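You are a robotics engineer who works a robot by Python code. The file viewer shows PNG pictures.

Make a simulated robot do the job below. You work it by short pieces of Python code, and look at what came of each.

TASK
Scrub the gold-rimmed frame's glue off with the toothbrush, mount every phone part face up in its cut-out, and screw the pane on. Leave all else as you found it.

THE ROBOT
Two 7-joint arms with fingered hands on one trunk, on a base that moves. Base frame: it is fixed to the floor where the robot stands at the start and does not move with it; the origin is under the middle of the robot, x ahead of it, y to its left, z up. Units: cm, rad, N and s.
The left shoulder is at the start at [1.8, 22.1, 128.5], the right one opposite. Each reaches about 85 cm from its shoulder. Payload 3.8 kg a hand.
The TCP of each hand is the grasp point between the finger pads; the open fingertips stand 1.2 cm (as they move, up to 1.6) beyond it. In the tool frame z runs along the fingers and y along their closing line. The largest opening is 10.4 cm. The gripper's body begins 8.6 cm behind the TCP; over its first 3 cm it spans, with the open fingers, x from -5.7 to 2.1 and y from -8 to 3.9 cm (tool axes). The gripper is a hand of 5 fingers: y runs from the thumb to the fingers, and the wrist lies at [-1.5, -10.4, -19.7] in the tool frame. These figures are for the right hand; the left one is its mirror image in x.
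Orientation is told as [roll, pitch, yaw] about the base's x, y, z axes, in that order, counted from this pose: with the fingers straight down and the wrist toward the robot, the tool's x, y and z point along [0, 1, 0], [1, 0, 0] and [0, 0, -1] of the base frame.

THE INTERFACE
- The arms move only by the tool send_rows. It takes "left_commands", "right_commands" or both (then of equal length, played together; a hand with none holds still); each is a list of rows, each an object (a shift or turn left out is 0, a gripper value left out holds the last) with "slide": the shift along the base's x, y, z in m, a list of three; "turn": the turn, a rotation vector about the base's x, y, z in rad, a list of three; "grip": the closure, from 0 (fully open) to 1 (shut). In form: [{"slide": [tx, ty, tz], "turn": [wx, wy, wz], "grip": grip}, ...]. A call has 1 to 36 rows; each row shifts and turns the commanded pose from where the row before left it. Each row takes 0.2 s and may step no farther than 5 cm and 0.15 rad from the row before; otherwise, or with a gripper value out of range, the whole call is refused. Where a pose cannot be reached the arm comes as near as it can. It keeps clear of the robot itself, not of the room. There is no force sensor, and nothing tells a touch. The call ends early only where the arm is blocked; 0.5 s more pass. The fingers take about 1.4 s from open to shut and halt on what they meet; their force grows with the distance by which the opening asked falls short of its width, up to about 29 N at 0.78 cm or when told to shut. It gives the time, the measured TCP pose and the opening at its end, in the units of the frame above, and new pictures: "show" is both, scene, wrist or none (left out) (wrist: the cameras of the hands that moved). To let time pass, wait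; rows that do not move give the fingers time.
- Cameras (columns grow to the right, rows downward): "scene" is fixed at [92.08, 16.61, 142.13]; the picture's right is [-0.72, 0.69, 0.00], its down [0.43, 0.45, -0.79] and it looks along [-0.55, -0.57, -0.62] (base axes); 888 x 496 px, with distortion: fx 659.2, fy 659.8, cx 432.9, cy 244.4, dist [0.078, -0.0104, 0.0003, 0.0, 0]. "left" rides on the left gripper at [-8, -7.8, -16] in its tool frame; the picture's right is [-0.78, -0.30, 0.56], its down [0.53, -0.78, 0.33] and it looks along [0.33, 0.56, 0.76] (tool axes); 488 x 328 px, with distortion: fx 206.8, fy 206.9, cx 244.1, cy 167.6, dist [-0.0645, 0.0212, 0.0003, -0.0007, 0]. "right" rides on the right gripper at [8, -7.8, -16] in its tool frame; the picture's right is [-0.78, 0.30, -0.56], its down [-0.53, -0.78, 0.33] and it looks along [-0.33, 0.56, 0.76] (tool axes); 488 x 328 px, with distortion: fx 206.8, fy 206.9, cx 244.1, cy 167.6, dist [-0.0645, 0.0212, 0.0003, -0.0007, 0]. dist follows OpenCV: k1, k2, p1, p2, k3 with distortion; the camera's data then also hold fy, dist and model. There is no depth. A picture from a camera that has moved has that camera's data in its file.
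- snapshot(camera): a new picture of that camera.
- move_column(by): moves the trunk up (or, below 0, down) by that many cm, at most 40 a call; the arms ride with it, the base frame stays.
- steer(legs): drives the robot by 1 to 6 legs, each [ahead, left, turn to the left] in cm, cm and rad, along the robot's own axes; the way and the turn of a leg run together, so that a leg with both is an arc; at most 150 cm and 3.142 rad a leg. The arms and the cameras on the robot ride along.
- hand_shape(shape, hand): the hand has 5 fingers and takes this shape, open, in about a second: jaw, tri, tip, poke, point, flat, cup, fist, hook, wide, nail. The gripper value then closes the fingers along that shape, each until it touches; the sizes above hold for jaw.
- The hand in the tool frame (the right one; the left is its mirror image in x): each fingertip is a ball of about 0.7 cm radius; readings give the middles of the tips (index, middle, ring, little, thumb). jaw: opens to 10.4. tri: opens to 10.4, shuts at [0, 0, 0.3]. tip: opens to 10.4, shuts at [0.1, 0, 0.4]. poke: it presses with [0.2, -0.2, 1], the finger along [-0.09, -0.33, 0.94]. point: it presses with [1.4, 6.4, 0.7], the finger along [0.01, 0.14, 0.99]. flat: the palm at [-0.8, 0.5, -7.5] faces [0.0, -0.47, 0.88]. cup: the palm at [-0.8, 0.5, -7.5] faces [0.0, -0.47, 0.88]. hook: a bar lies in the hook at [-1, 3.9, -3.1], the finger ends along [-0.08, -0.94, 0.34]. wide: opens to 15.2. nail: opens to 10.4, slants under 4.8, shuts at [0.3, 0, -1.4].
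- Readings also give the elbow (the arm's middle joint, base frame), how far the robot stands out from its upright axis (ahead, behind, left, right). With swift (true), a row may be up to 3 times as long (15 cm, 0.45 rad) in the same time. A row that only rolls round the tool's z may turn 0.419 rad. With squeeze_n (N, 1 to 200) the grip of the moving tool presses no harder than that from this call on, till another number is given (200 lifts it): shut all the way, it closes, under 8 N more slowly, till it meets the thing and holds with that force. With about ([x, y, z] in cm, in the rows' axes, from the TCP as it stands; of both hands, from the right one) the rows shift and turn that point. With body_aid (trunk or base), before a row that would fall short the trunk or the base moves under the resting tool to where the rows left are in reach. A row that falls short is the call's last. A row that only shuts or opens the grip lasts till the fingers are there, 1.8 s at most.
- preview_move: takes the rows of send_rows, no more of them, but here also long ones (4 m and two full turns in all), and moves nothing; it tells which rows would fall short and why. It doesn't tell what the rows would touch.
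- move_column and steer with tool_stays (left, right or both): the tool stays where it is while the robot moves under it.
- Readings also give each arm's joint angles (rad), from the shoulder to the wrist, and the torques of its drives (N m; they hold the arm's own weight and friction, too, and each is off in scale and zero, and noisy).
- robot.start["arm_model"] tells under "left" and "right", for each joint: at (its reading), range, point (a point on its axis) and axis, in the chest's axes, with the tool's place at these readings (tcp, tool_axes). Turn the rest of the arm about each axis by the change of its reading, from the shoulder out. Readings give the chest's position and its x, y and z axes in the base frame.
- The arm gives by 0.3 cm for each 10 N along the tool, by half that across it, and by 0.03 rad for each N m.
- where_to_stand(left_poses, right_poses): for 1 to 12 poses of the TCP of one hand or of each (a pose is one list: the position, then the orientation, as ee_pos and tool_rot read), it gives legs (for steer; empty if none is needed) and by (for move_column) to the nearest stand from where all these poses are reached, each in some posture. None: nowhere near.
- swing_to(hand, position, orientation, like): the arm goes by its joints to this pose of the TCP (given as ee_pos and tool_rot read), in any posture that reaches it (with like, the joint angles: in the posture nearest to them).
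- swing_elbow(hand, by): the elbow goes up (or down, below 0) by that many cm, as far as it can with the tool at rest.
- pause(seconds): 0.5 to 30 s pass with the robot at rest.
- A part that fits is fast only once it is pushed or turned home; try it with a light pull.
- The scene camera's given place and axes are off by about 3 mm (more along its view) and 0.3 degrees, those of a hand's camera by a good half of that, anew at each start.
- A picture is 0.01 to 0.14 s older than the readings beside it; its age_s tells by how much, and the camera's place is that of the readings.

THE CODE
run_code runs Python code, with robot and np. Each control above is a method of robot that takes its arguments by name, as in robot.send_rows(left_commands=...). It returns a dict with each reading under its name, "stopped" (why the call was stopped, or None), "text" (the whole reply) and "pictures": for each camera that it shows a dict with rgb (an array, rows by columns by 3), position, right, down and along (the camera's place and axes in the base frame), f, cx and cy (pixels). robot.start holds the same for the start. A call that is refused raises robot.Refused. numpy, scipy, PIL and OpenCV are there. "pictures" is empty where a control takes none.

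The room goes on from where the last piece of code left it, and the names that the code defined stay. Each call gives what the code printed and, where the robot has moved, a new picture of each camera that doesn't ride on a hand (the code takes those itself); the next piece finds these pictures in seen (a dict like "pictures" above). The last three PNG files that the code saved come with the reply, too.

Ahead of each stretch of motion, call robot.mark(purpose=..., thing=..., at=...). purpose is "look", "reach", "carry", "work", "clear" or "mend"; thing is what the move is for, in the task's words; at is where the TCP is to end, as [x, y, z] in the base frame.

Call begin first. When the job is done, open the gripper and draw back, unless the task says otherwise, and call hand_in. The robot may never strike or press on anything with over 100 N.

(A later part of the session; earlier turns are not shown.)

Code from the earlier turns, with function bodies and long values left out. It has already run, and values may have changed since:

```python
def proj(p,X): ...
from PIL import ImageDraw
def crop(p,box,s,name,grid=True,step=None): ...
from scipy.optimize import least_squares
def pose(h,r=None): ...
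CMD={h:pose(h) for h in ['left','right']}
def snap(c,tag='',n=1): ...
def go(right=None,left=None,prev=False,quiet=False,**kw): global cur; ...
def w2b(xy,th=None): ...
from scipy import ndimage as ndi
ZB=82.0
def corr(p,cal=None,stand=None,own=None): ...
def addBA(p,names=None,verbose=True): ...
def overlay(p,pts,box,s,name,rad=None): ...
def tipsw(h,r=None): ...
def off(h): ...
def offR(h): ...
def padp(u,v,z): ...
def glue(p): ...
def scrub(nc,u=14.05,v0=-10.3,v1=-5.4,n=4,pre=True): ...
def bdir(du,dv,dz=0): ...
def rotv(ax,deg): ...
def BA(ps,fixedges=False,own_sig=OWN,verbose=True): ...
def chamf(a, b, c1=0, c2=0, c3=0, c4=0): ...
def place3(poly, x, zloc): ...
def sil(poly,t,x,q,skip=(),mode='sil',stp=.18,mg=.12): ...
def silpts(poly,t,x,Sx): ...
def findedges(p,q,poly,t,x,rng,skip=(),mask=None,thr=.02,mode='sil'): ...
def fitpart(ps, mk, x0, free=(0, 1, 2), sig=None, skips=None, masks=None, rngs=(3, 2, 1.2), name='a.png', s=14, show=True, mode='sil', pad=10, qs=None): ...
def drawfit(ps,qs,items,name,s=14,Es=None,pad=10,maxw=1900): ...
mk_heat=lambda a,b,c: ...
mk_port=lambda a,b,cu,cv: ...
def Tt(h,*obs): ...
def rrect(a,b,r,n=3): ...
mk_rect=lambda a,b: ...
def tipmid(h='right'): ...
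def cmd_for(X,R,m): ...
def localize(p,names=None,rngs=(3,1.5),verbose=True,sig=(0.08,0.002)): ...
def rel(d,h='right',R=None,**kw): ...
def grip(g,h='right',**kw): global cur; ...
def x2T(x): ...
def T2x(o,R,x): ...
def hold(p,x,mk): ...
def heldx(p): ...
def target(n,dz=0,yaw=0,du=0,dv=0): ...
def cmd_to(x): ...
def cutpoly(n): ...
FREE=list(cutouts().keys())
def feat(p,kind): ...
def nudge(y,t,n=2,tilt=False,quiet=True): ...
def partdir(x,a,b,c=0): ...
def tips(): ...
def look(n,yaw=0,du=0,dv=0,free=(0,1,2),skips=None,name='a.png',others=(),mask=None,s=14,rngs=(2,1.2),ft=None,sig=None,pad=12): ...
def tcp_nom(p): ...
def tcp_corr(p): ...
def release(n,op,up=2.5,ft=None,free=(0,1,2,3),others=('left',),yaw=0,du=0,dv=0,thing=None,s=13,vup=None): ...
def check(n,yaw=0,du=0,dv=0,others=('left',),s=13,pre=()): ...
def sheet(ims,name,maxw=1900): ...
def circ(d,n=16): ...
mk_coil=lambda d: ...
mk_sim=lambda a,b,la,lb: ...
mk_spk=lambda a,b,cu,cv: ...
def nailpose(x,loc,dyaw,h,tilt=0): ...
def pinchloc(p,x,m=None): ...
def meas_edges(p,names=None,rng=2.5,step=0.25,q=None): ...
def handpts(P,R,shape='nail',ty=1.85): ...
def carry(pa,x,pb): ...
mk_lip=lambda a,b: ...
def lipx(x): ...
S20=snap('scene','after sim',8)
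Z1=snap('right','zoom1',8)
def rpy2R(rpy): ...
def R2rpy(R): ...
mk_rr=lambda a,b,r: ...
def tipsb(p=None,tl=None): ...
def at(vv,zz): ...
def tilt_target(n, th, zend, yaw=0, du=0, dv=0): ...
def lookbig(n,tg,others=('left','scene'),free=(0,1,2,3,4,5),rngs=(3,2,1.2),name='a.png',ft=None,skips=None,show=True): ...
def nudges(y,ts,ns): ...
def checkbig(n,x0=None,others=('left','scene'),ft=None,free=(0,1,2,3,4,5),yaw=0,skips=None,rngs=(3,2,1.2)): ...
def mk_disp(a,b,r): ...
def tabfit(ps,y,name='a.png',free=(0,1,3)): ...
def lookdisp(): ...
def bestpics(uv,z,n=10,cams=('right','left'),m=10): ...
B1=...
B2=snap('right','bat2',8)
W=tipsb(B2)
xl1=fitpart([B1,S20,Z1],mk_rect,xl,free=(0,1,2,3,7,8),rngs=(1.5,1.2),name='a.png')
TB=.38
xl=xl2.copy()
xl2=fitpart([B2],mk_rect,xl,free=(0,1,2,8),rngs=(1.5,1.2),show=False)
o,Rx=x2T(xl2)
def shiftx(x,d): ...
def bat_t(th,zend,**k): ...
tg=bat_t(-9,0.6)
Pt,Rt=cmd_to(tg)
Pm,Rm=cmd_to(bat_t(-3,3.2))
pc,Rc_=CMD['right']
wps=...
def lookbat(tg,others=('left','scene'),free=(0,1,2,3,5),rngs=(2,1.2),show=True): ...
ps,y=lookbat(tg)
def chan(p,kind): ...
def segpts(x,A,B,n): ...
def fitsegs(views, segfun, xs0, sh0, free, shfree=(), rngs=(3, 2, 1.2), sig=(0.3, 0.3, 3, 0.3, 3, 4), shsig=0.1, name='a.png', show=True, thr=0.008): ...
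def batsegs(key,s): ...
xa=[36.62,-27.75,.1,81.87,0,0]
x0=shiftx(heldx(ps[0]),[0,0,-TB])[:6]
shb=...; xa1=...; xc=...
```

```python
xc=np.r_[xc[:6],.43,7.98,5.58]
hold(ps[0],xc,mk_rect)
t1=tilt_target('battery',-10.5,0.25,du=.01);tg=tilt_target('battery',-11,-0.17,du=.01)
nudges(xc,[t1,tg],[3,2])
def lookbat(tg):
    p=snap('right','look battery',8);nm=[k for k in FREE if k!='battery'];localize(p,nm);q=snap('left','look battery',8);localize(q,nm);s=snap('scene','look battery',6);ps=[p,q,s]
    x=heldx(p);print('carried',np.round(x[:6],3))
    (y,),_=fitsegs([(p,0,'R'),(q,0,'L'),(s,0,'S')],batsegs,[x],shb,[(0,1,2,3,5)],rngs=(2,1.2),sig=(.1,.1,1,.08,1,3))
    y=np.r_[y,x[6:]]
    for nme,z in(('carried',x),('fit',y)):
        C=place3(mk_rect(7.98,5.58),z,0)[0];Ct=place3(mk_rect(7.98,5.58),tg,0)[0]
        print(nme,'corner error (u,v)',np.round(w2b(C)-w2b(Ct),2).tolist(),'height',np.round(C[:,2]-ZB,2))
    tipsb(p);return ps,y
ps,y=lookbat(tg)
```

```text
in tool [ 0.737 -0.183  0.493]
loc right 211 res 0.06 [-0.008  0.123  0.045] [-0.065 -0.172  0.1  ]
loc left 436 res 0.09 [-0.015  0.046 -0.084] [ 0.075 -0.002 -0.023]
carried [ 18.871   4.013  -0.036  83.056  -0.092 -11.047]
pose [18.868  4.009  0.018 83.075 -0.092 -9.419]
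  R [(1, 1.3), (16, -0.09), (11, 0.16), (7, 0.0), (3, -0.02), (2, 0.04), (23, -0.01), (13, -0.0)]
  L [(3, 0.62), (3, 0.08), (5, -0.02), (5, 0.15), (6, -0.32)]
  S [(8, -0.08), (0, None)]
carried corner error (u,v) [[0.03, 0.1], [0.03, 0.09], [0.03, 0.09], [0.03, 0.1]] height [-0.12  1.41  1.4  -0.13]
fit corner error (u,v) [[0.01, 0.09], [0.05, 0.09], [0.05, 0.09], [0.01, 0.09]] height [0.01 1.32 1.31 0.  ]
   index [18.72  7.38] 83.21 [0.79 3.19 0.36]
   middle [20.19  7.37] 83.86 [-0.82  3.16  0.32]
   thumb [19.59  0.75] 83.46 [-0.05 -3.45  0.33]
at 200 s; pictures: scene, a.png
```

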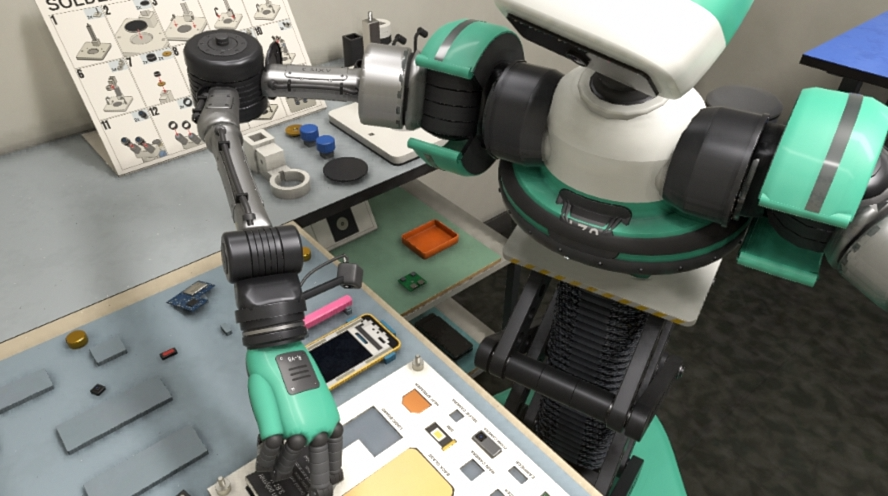

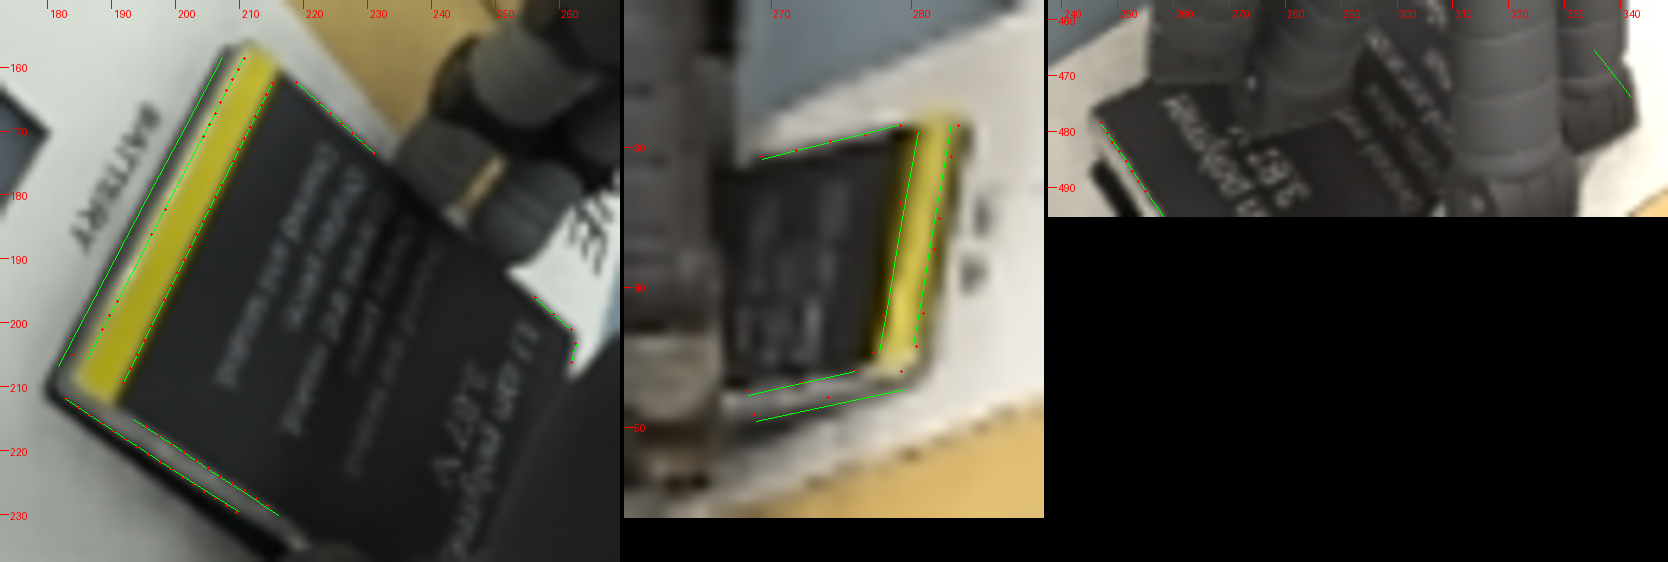

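```python
hold(ps[0],y,mk_rect)
t1=tilt_target('battery',-9.4,0.02,du=.0);tg=tilt_target('battery',-11.2,-0.17,du=.0)
nudges(y,[t1,tg],[1,2])
ps,y=lookbat(tg)
```

```text
in tool [ 0.733 -0.187  0.474]
loc right 204 res 0.05 [0.024 0.058 0.067] [0.051 0.043 0.106]
loc left 440 res 0.09 [-0.018  0.056 -0.087] [ 0.075  0.011 -0.033]
carried [ 18.806   3.931  -0.038  83.047   0.236 -11.516]
pose [ 18.802   3.96   -0.213  83.061   0.236 -10.152]
  R [(0, None), (15, -0.03), (13, 0.12), (7, 0.14), (2, -0.01), (2, -0.06), (25, -0.0), (15, 0.01)]
  L [(4, 0.47), (3, 0.05), (5, 0.01), (5, 0.36), (6, -0.28)]
  S [(8, -0.05), (0, None)]
carried corner error (u,v) [[-0.02, 0.02], [-0.02, 0.01], [-0.03, 0.01], [-0.02, 0.02]] height [-0.17  1.42  1.44 -0.15]
fit corner error (u,v) [[-0.05, 0.06], [-0.02, 0.03], [-0.0, 0.03], [-0.03, 0.06]] height [-0.07  1.34  1.36 -0.04]
   index [18.65  7.3 ] 83.19 [0.79 3.19 0.36]
   middle [20.16  7.23] 83.83 [-0.85  3.1   0.4 ]
   thumb [19.52  0.67] 83.44 [-0.05 -3.45  0.33]
at 201 s; pictures: scene, a.png
```

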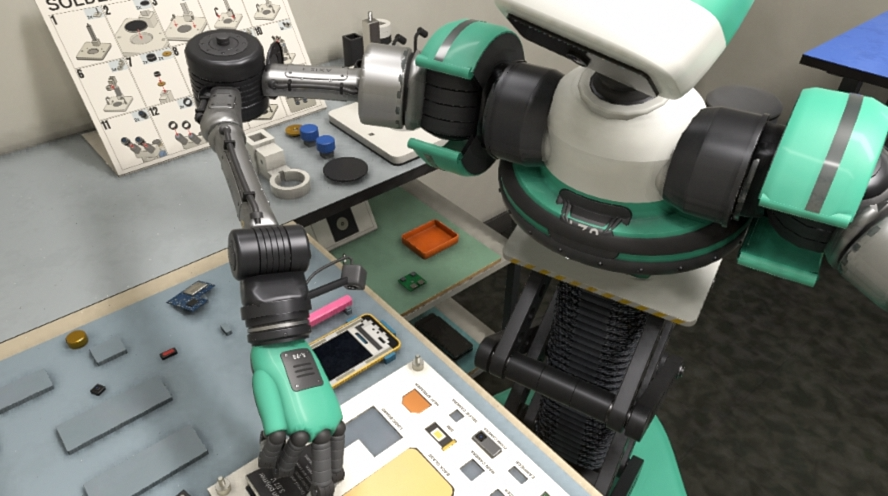

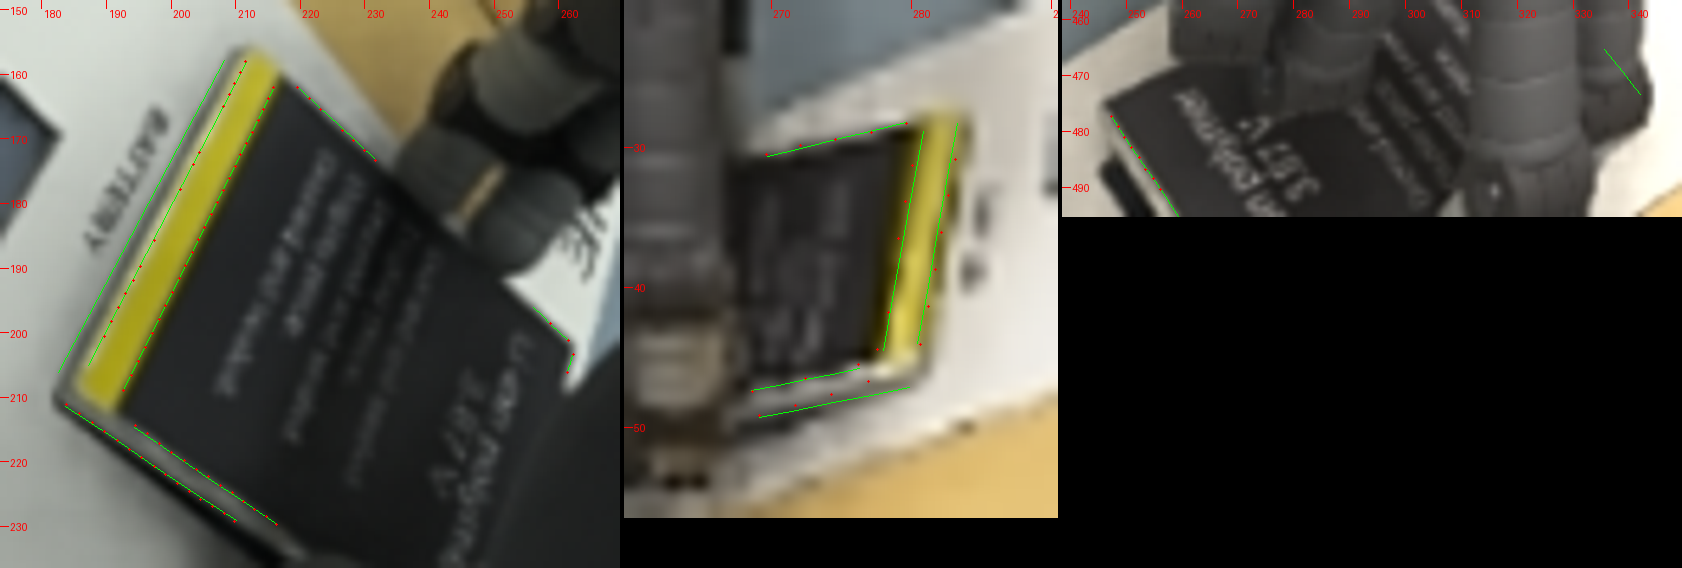

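```python
hold(ps[0],y,mk_rect)
t1=tilt_target('battery',-10.1,-0.03,du=.015,dv=-.015);tg=tilt_target('battery',-11.2,-0.18,du=.015,dv=-.015)
nudges(y,[t1,tg],[1,2])
ps,y=lookbat(tilt_target('battery',-11.2,-0.18))
```

```text
in tool [ 0.731 -0.158  0.46 ]
loc right 193 res 0.06 [-0.009  0.075  0.043] [ 0.009 -0.     0.146]
loc left 431 res 0.09 [-0.026  0.046 -0.068] [ 0.087  0.006 -0.019]
carried [ 18.88    3.867   0.197  83.137  -0.041 -11.159]
pose [18.898  3.883  0.761 83.17  -0.041 -6.439]
  R [(14, -0.03), (0, None), (0, None), (7, -0.1), (0, None), (0, None), (8, -0.01), (1, 0.03)]
  L [(5, 0.12), (2, -0.29), (3, -0.32), (4, 0.19), (6, -0.26)]
  S [(6, -0.05), (0, None)]
carried corner error (u,v) [[0.06, -0.06], [0.06, -0.04], [0.04, -0.04], [0.04, -0.06]] height [-0.05  1.5   1.49 -0.05]
fit corner error (u,v) [[0.06, -0.09], [0.16, 0.02], [0.08, 0.02], [-0.02, -0.09]] height [0.31 1.21 1.2  0.31]
   index [18.64  7.36] 83.16 [0.89 3.34 0.42]
   middle [20.22  6.94] 84.06 [-0.92  2.9   0.27]
   thumb [19.55  0.58] 83.5 [ 0.02 -3.45  0.34]
at 202 s; pictures: scene, a.png
```

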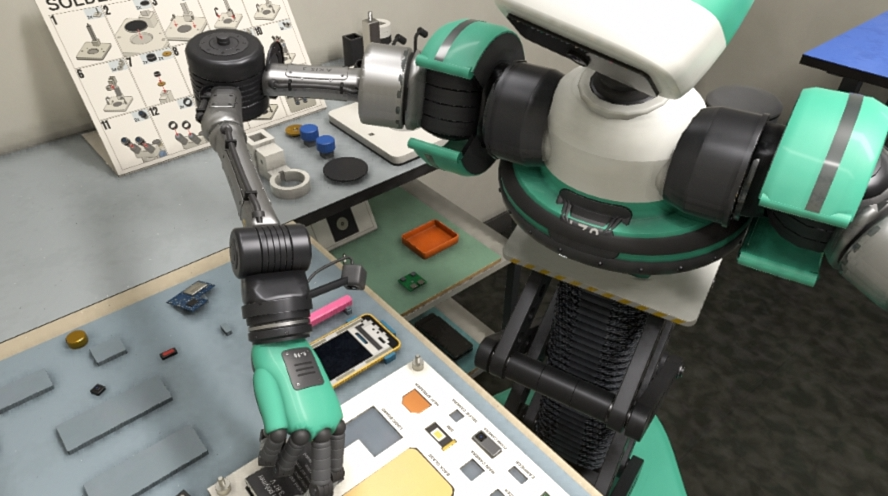

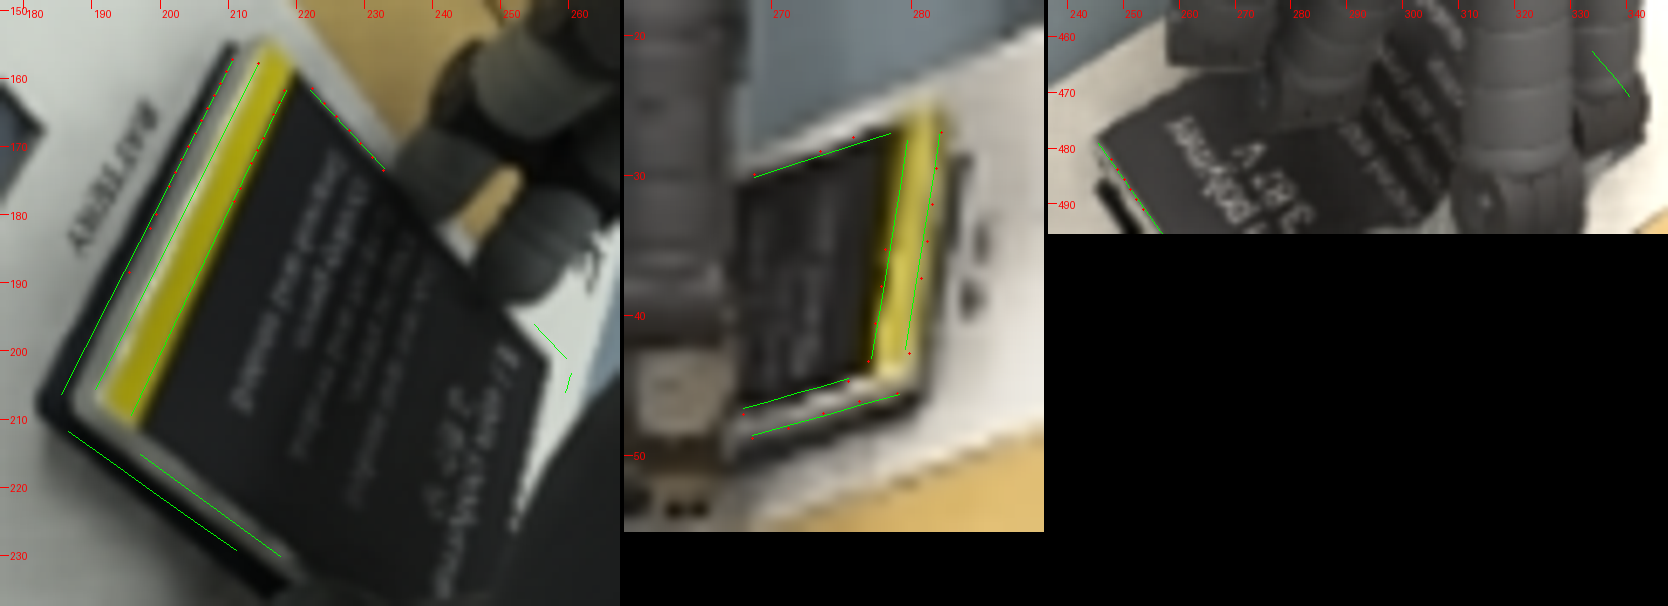

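```python
p=snap('right','look battery',8);nm=[k for k in FREE if k!='battery'];localize(p,nm);q=snap('left','look battery',8);localize(q,nm);s=snap('scene','look battery',6);ps=[p,q,s]
x=y.copy();x[:6]=[18.9,3.9,-1,83.15,-3,-3]
(y,),_=fitsegs([(p,0,'R'),(q,0,'L'),(s,0,'S')],batsegs,[x],shb,[(0,1,2,3,4,5)],rngs=(5,3,2,1.2),sig=(.3,.3,3,.3,5,6))
y=np.r_[y,x[6:]]
C=place3(mk_rect(7.98,5.58),y,0)[0];print(np.round(w2b(C),2).tolist(),np.round(C[:,2]-ZB,2))
crop(p,(165,135,285,265),8,'b.png')
```

```text
loc right 199 res 0.06 [-0.009  0.076  0.043] [ 0.014 -0.004  0.149]
loc left 432 res 0.09 [-0.026  0.047 -0.065] [ 0.089  0.007 -0.021]
pose [18.832  3.936  0.391 83.106 -3.046 -3.227]
  R [(22, -0.01), (13, -0.02), (11, 0.09), (6, 0.06), (3, 0.03), (2, -0.0), (13, -0.11), (8, 0.15)]
  L [(3, 0.57), (3, 0.27), (5, 0.05), (4, 0.2), (2, -0.3)]
  S [(7, -0.06), (0, None)]
[[14.86, 1.12], [22.83, 1.18], [22.8, 6.75], [14.84, 6.69]] [0.62 1.07 0.77 0.32]
at 202 s; pictures: a.png, b.png
```

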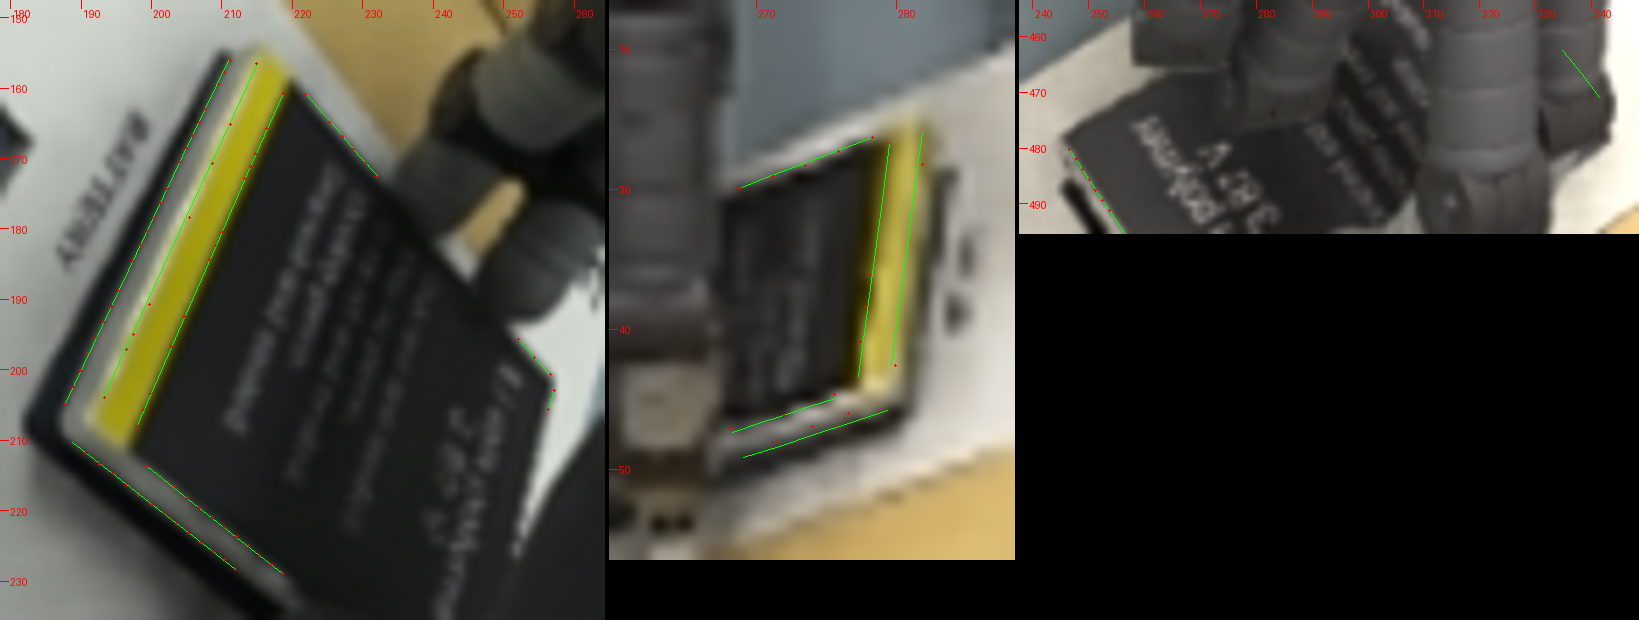

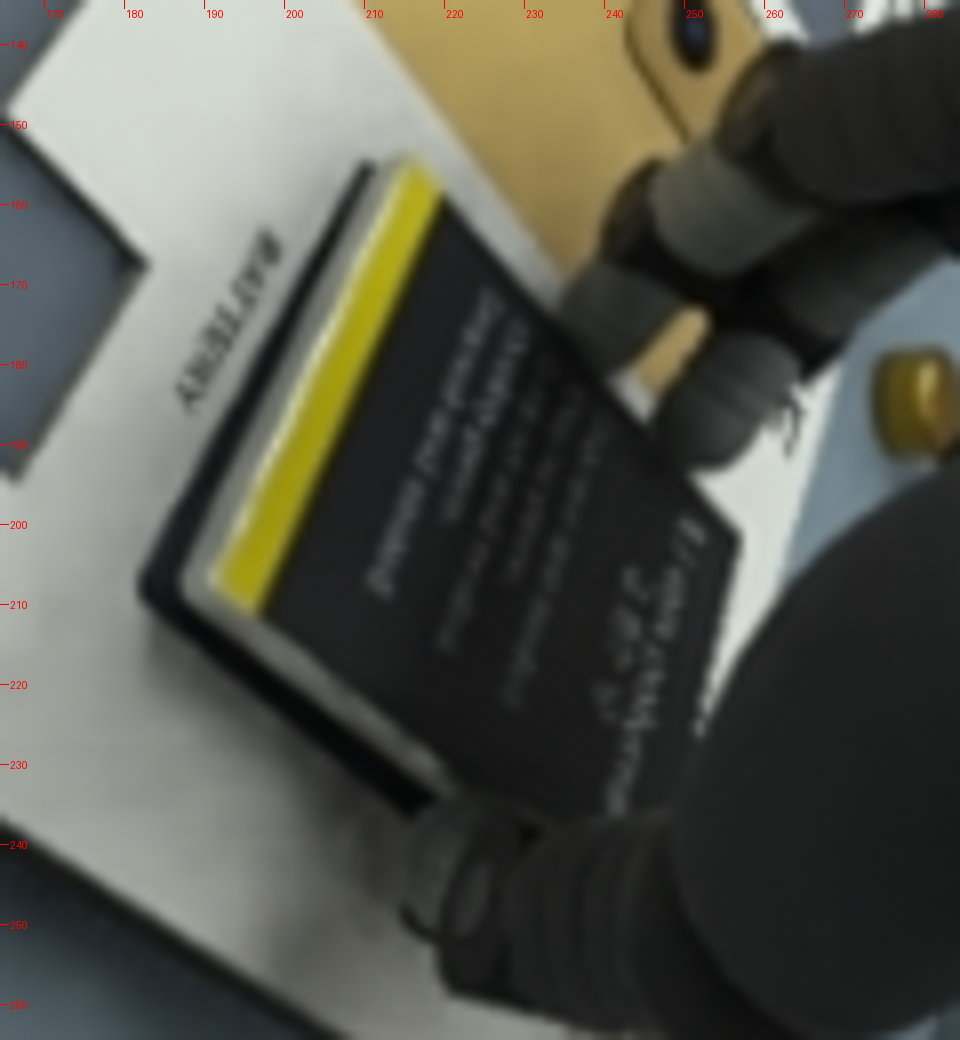

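```python
robot.mark(purpose='mend',thing='battery',at=list(map(float,pose('right')[0])))
hold(ps[0],y,mk_rect)
t1=tilt_target('battery',4,0.4,du=0);t1[4]=-2
tg=tilt_target('battery',9.5,-0.05,du=0);tg[4]=-1.2
nudges(y,[t1,tg],[2,2])
def lookbat2(x=None,rngs=(4,3,2,1.2)):
    p=snap('right','look battery',8);nm=[k for k in FREE if k!='battery'];localize(p,nm);q=snap('left','look battery',8);localize(q,nm);s=snap('scene','look battery',6);ps=[p,q,s]
    x0=heldx(p);print('carried',np.round(x0[:6],3));x=x0 if x is None else x
    (y,),_=fitsegs([(p,0,'R'),(q,0,'L'),(s,0,'S')],batsegs,[x],shb,[(0,1,2,3,4,5)],rngs=rngs,sig=(.15,.15,2,.15,2,5))
    y=np.r_[y,x0[6:]]
    C=place3(mk_rect(7.98,5.58),y,0)[0];print(np.round(w2b(C),2).tolist(),np.round(C[:,2]-ZB,2));tipsb(p)
    crop(p,(165,135,285,265),7,'b.png');return ps,y
ps,y=lookbat2()
```

```text
in tool [ 0.787 -0.089  0.469]
loc right 247 res 0.07 [-0.028 -0.04   0.007] [-0.048 -0.19   0.05 ]
loc left 427 res 0.09 [-0.067 -0.082  0.132] [-0.034 -0.     0.099]
carried [18.816  3.863 -0.296 83.012 -1.848  9.318]
pose [18.853  3.861  0.44  83.005 -2.434  8.518]
  R [(21, 0.03), (13, -0.0), (11, 0.06), (7, 0.1), (3, -0.07), (2, 0.04), (18, -0.12), (10, 0.15)]
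  L [(5, 0.09), (3, -0.03), (4, 0.17), (4, 0.4), (5, -0.51)]
  S [(4, 0.11), (4, 0.06)]
[[14.95, 1.04], [22.84, 1.1], [22.76, 6.68], [14.87, 6.62]] [ 1.3   0.12 -0.12  1.07]
   index [18.69  7.29] 83.17 [0.89 3.34 0.42]
   middle [20.39  6.85] 83.6 [-0.87  2.91  0.36]
   thumb [19.66  0.5 ] 83.29 [-0.11 -3.44  0.26]
at 203 s; pictures: scene, a.png, b.png
```

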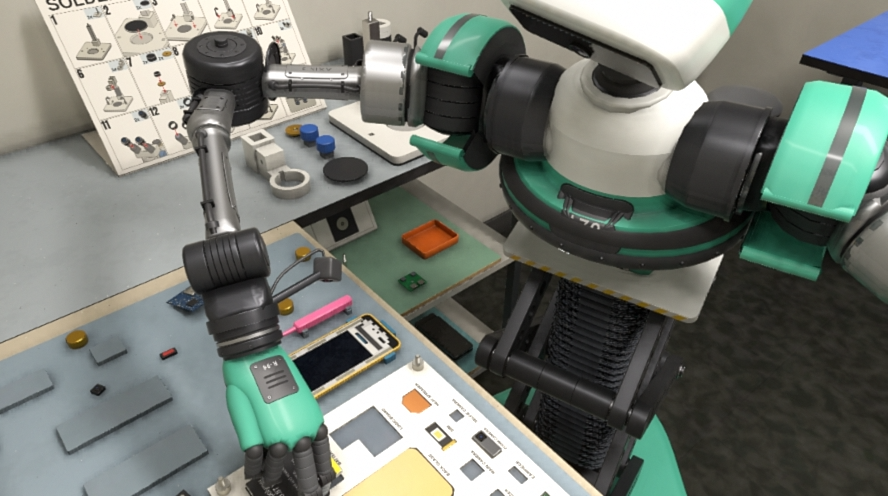

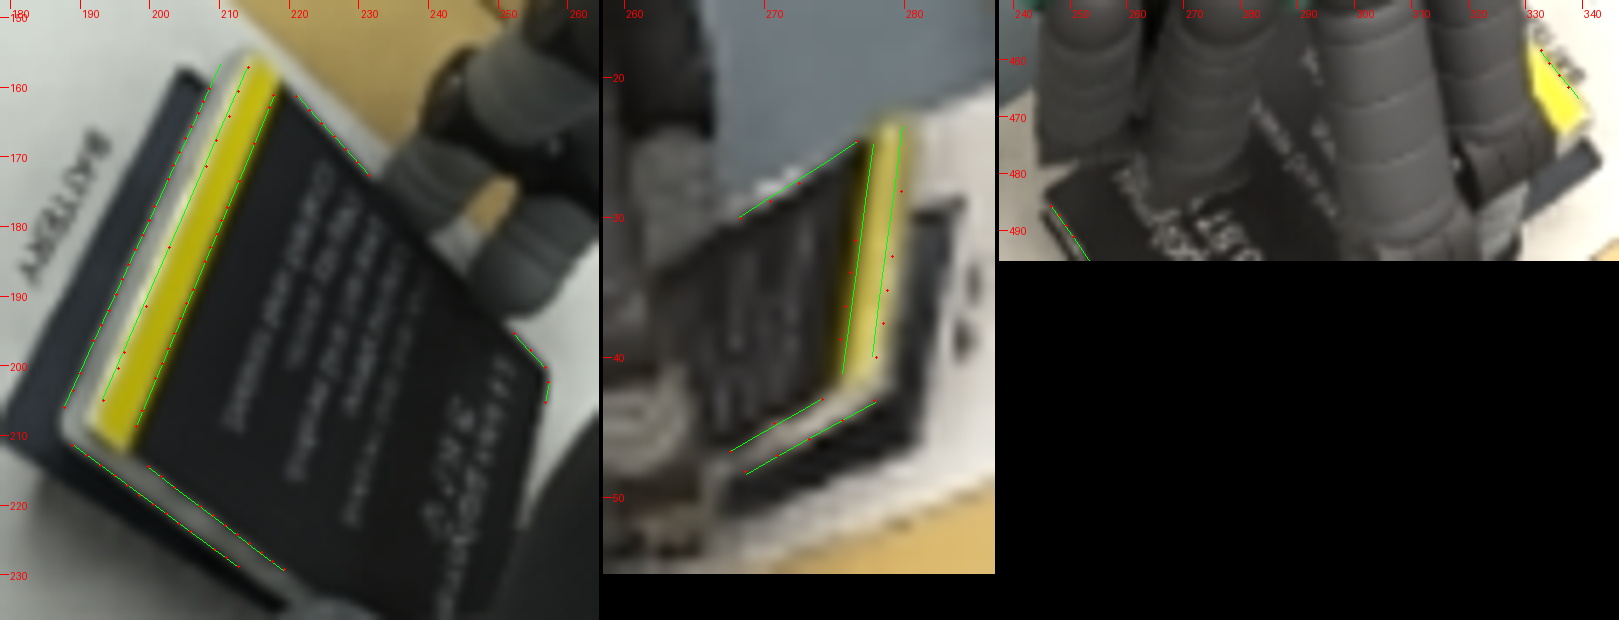

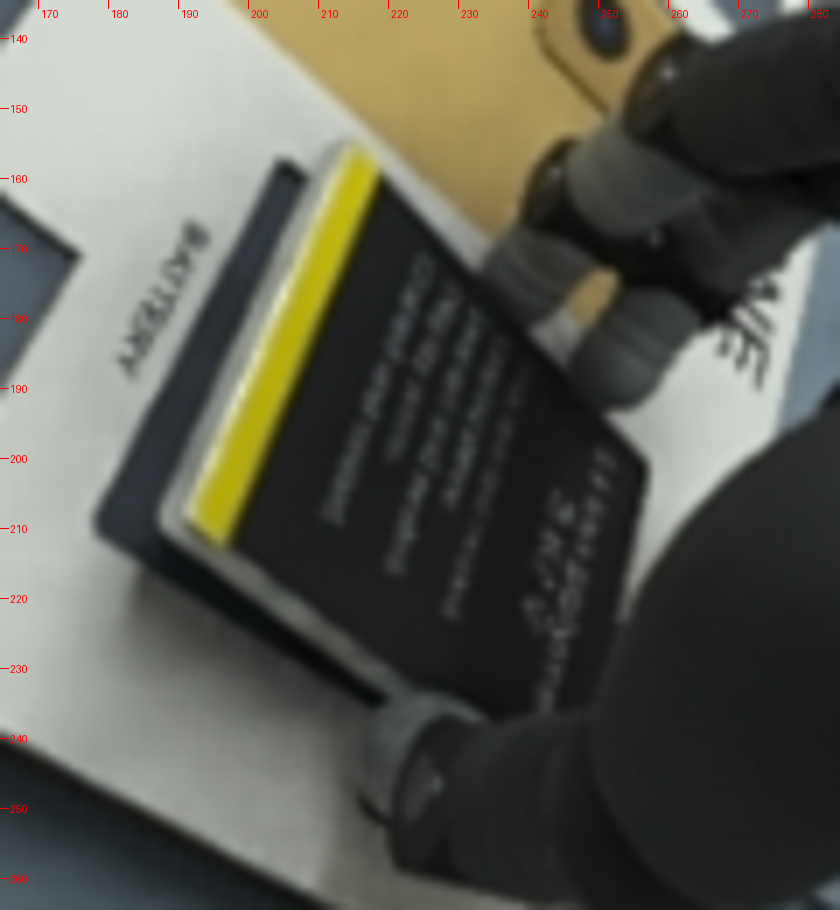

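```python
hold(ps[0],y,mk_rect)
t1=tilt_target('battery',8.6,0.03,du=0);t1[4]=-1.0
tg=tilt_target('battery',10.8,-0.15,du=0);tg[4]=-.2
nudges(y,[t1,tg],[1,2])
ps,y=lookbat2(rngs=(2,1.2))
```

```text
in tool [ 0.753 -0.091  0.484]
loc right 261 res 0.06 [0.02  0.075 0.06 ] [-0.02  -0.124  0.054]
loc left 431 res 0.09 [-0.06  -0.085  0.136] [-0.039  0.001  0.077]
carried [18.938  3.922  0.073 83.168 -0.255 10.74 ]
pose [18.953  3.868  0.13  83.173 -0.252 11.313]
  R [(19, 0.01), (11, -0.01), (12, 0.03), (6, 0.05), (2, -0.1), (2, 0.06), (22, -0.01), (5, 0.29)]
  L [(4, 0.08), (2, -0.07), (4, 0.04), (5, 0.39), (7, -0.57)]
  S [(2, 0.24), (5, 0.04)]
[[15.05, 1.07], [22.87, 1.09], [22.86, 6.67], [15.03, 6.65]] [ 1.56 -0.01 -0.03  1.53]
   index [18.79  7.19] 83.46 [0.92 3.19 0.41]
   middle [20.57  6.85] 83.85 [-0.91  2.9   0.33]
   thumb [19.71  0.55] 83.29 [-0.11 -3.44  0.26]
at 204 s; pictures: scene, a.png, b.png
```

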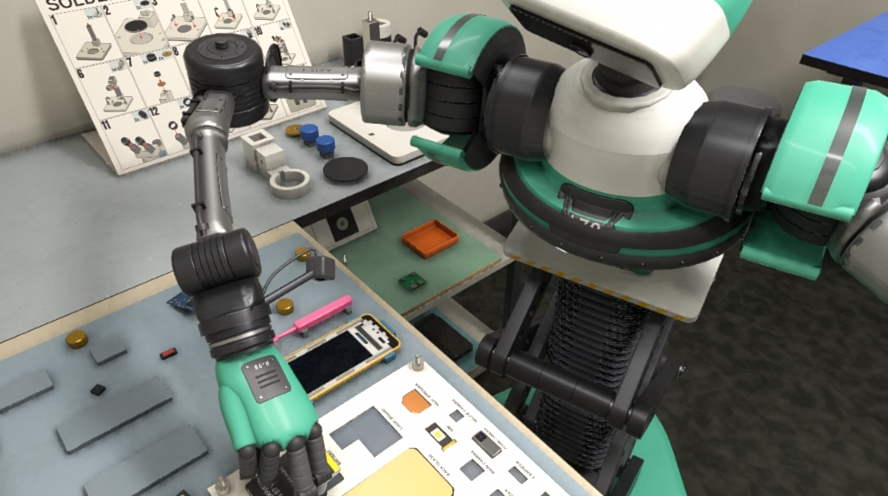

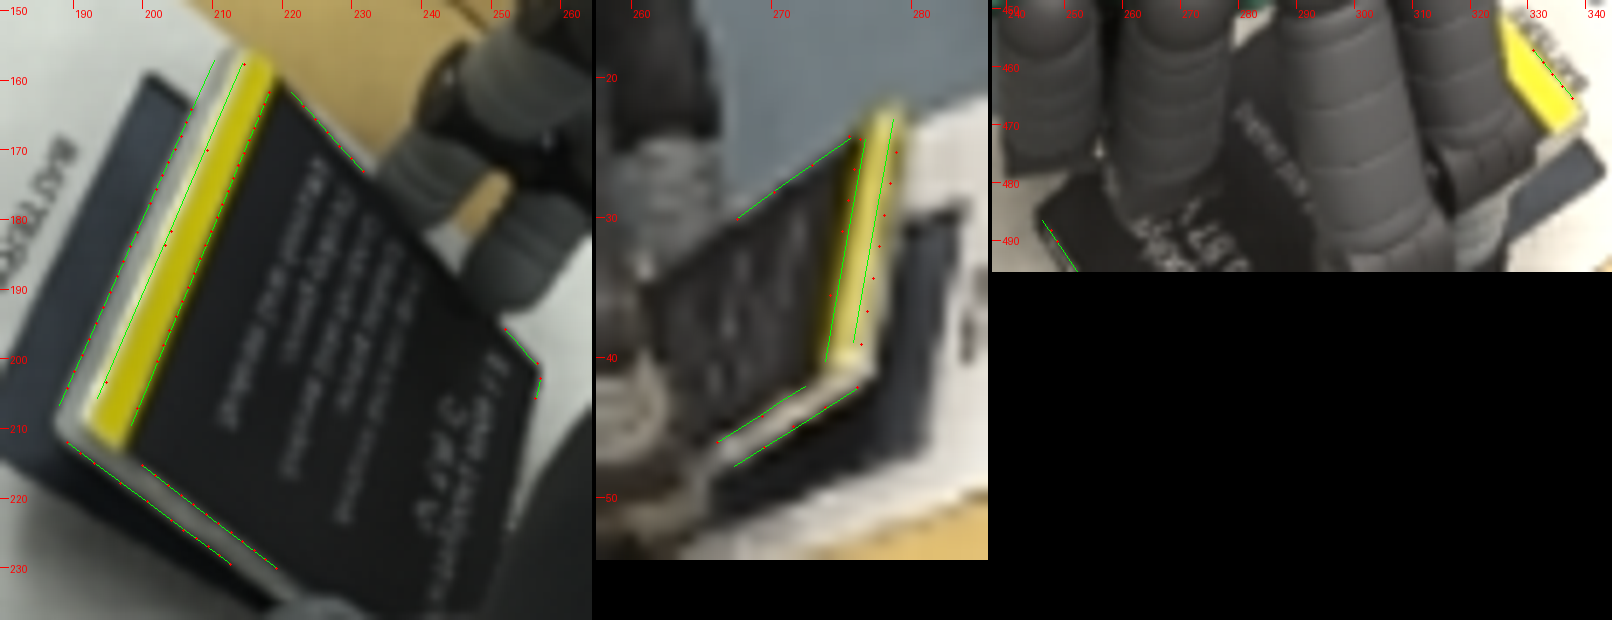

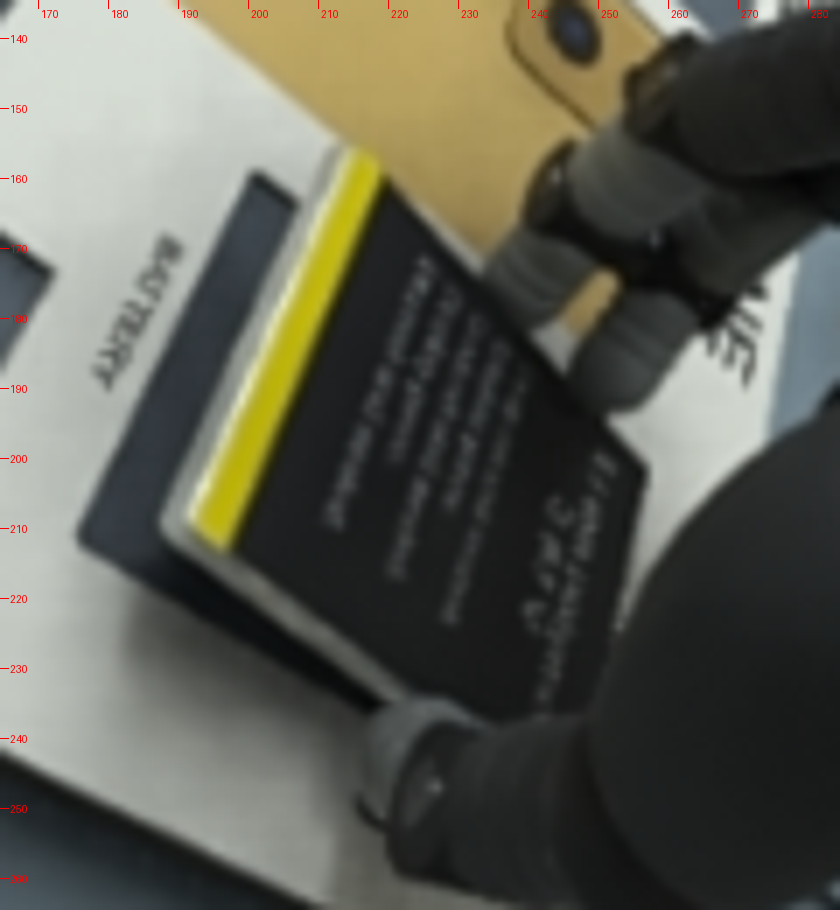

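```python
y[1]=3.89
hold(ps[0],y,mk_rect)
tg=tilt_target('battery',13.6,-0.16,du=-.01);tg[4]=-.5
print(np.round(tg,3))
# the arm is held up by about 0.15 cm by the thumb: do not press further
t=tg.copy();t[3]+=.12
nudges(y,[t],[2])
ps,y=lookbat2(rngs=(2,1.2))
```

```text
in tool [ 0.736 -0.123  0.48 ]
[19.005  3.918  0.    83.191 -0.5   13.6    0.43   7.98   5.58 ]
loc right 274 res 0.06 [-0.069  0.036  0.02 ] [ 0.091 -0.294  0.076]
loc left 434 res 0.10 [-0.086 -0.081  0.143] [-0.036 -0.014  0.101]
carried [19.038  3.865 -0.021 83.182 -0.611 13.624]
pose [18.975  3.859  0.456 83.181 -0.454 14.564]
  R [(18, -0.03), (12, -0.02), (11, 0.03), (7, 0.02), (3, -0.08), (2, 0.06), (23, -0.06), (8, 0.24)]
  L [(5, 0.1), (3, -0.11), (4, -0.01), (6, 0.45), (2, -0.58)]
  S [(0, None), (4, 0.0)]
[[15.14, 1.04], [22.86, 1.1], [22.81, 6.68], [15.09, 6.62]] [ 1.79 -0.21 -0.26  1.75]
   index [18.89  7.17] 83.45 [0.92 3.19 0.41]
   middle [20.62  6.83] 83.76 [-0.84  2.9   0.34]
   thumb [19.67  0.56] 83.19 [ 0.03 -3.41  0.34]
at 205 s; pictures: scene, a.png, b.png
```

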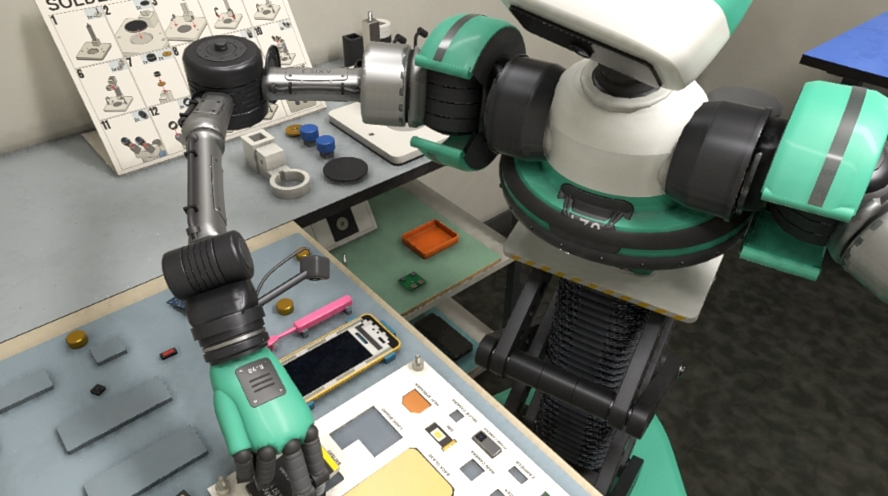

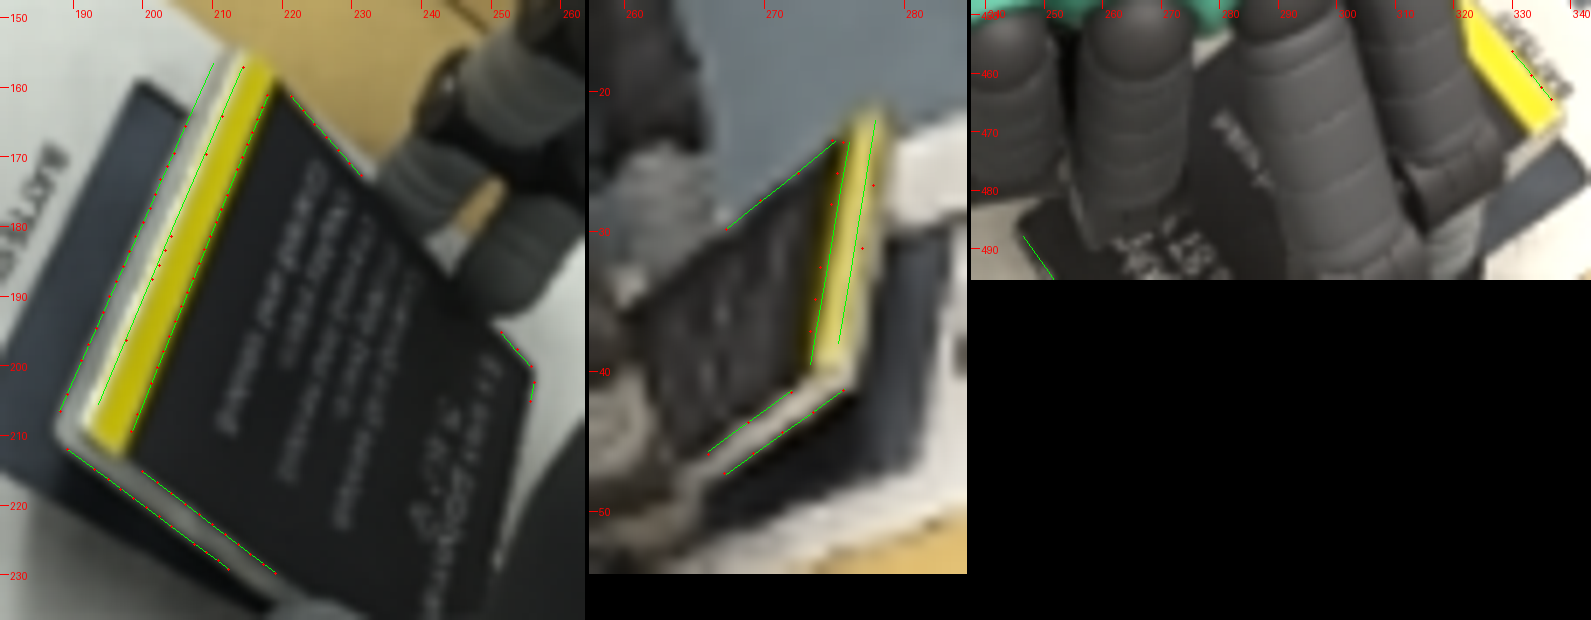

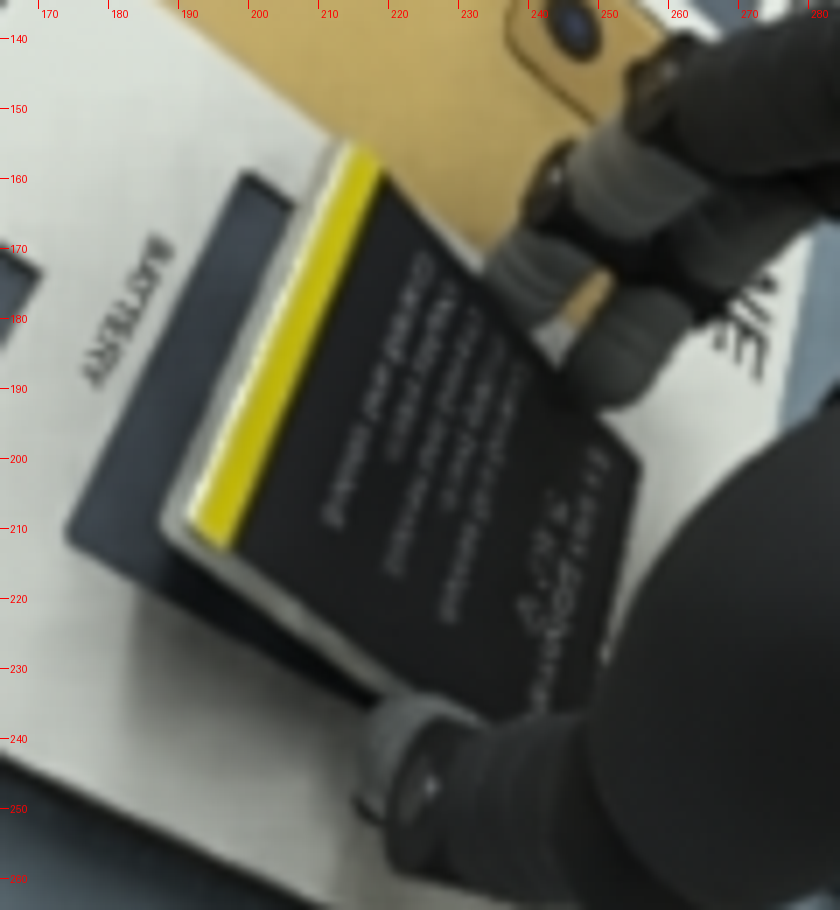

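```python
hold(ps[0],y,mk_rect)
t=y.copy();t[0]+=.055;t[1]=3.915;t[2]=0.05;t[3]+=.04
nudges(y,[t],[1])
ps,y=lookbat2(rngs=(2,1.2))
```

```text
in tool [ 0.798 -0.13   0.471]
loc right 269 res 0.07 [-0.113  0.04   0.025] [-0.055 -0.133  0.232]
loc left 432 res 0.09 [-0.067 -0.076  0.115] [-0.043 -0.008  0.112]
carried [19.04   3.887  0.225 83.197 -0.298 14.763]
pose [19.026  3.886  0.022 83.192 -0.009 14.904]
  R [(18, -0.03), (13, 0.03), (10, 0.02), (7, 0.03), (3, -0.03), (2, 0.06), (16, -0.11), (8, 0.2)]
  L [(5, 0.18), (3, -0.0), (4, -0.08), (3, 0.5), (5, -0.51)]
  S [(2, -0.24), (4, 0.04)]
[[15.17, 1.09], [22.88, 1.1], [22.88, 6.68], [15.17, 6.67]] [ 1.81 -0.25 -0.25  1.8 ]
   index [18.97  7.2 ] 83.48 [0.92 3.19 0.41]
   middle [20.7   6.85] 83.77 [-0.84  2.9   0.34]
   thumb [19.72  0.58] 83.2 [ 0.03 -3.41  0.34]
at 206 s; pictures: scene, a.png, b.png
```

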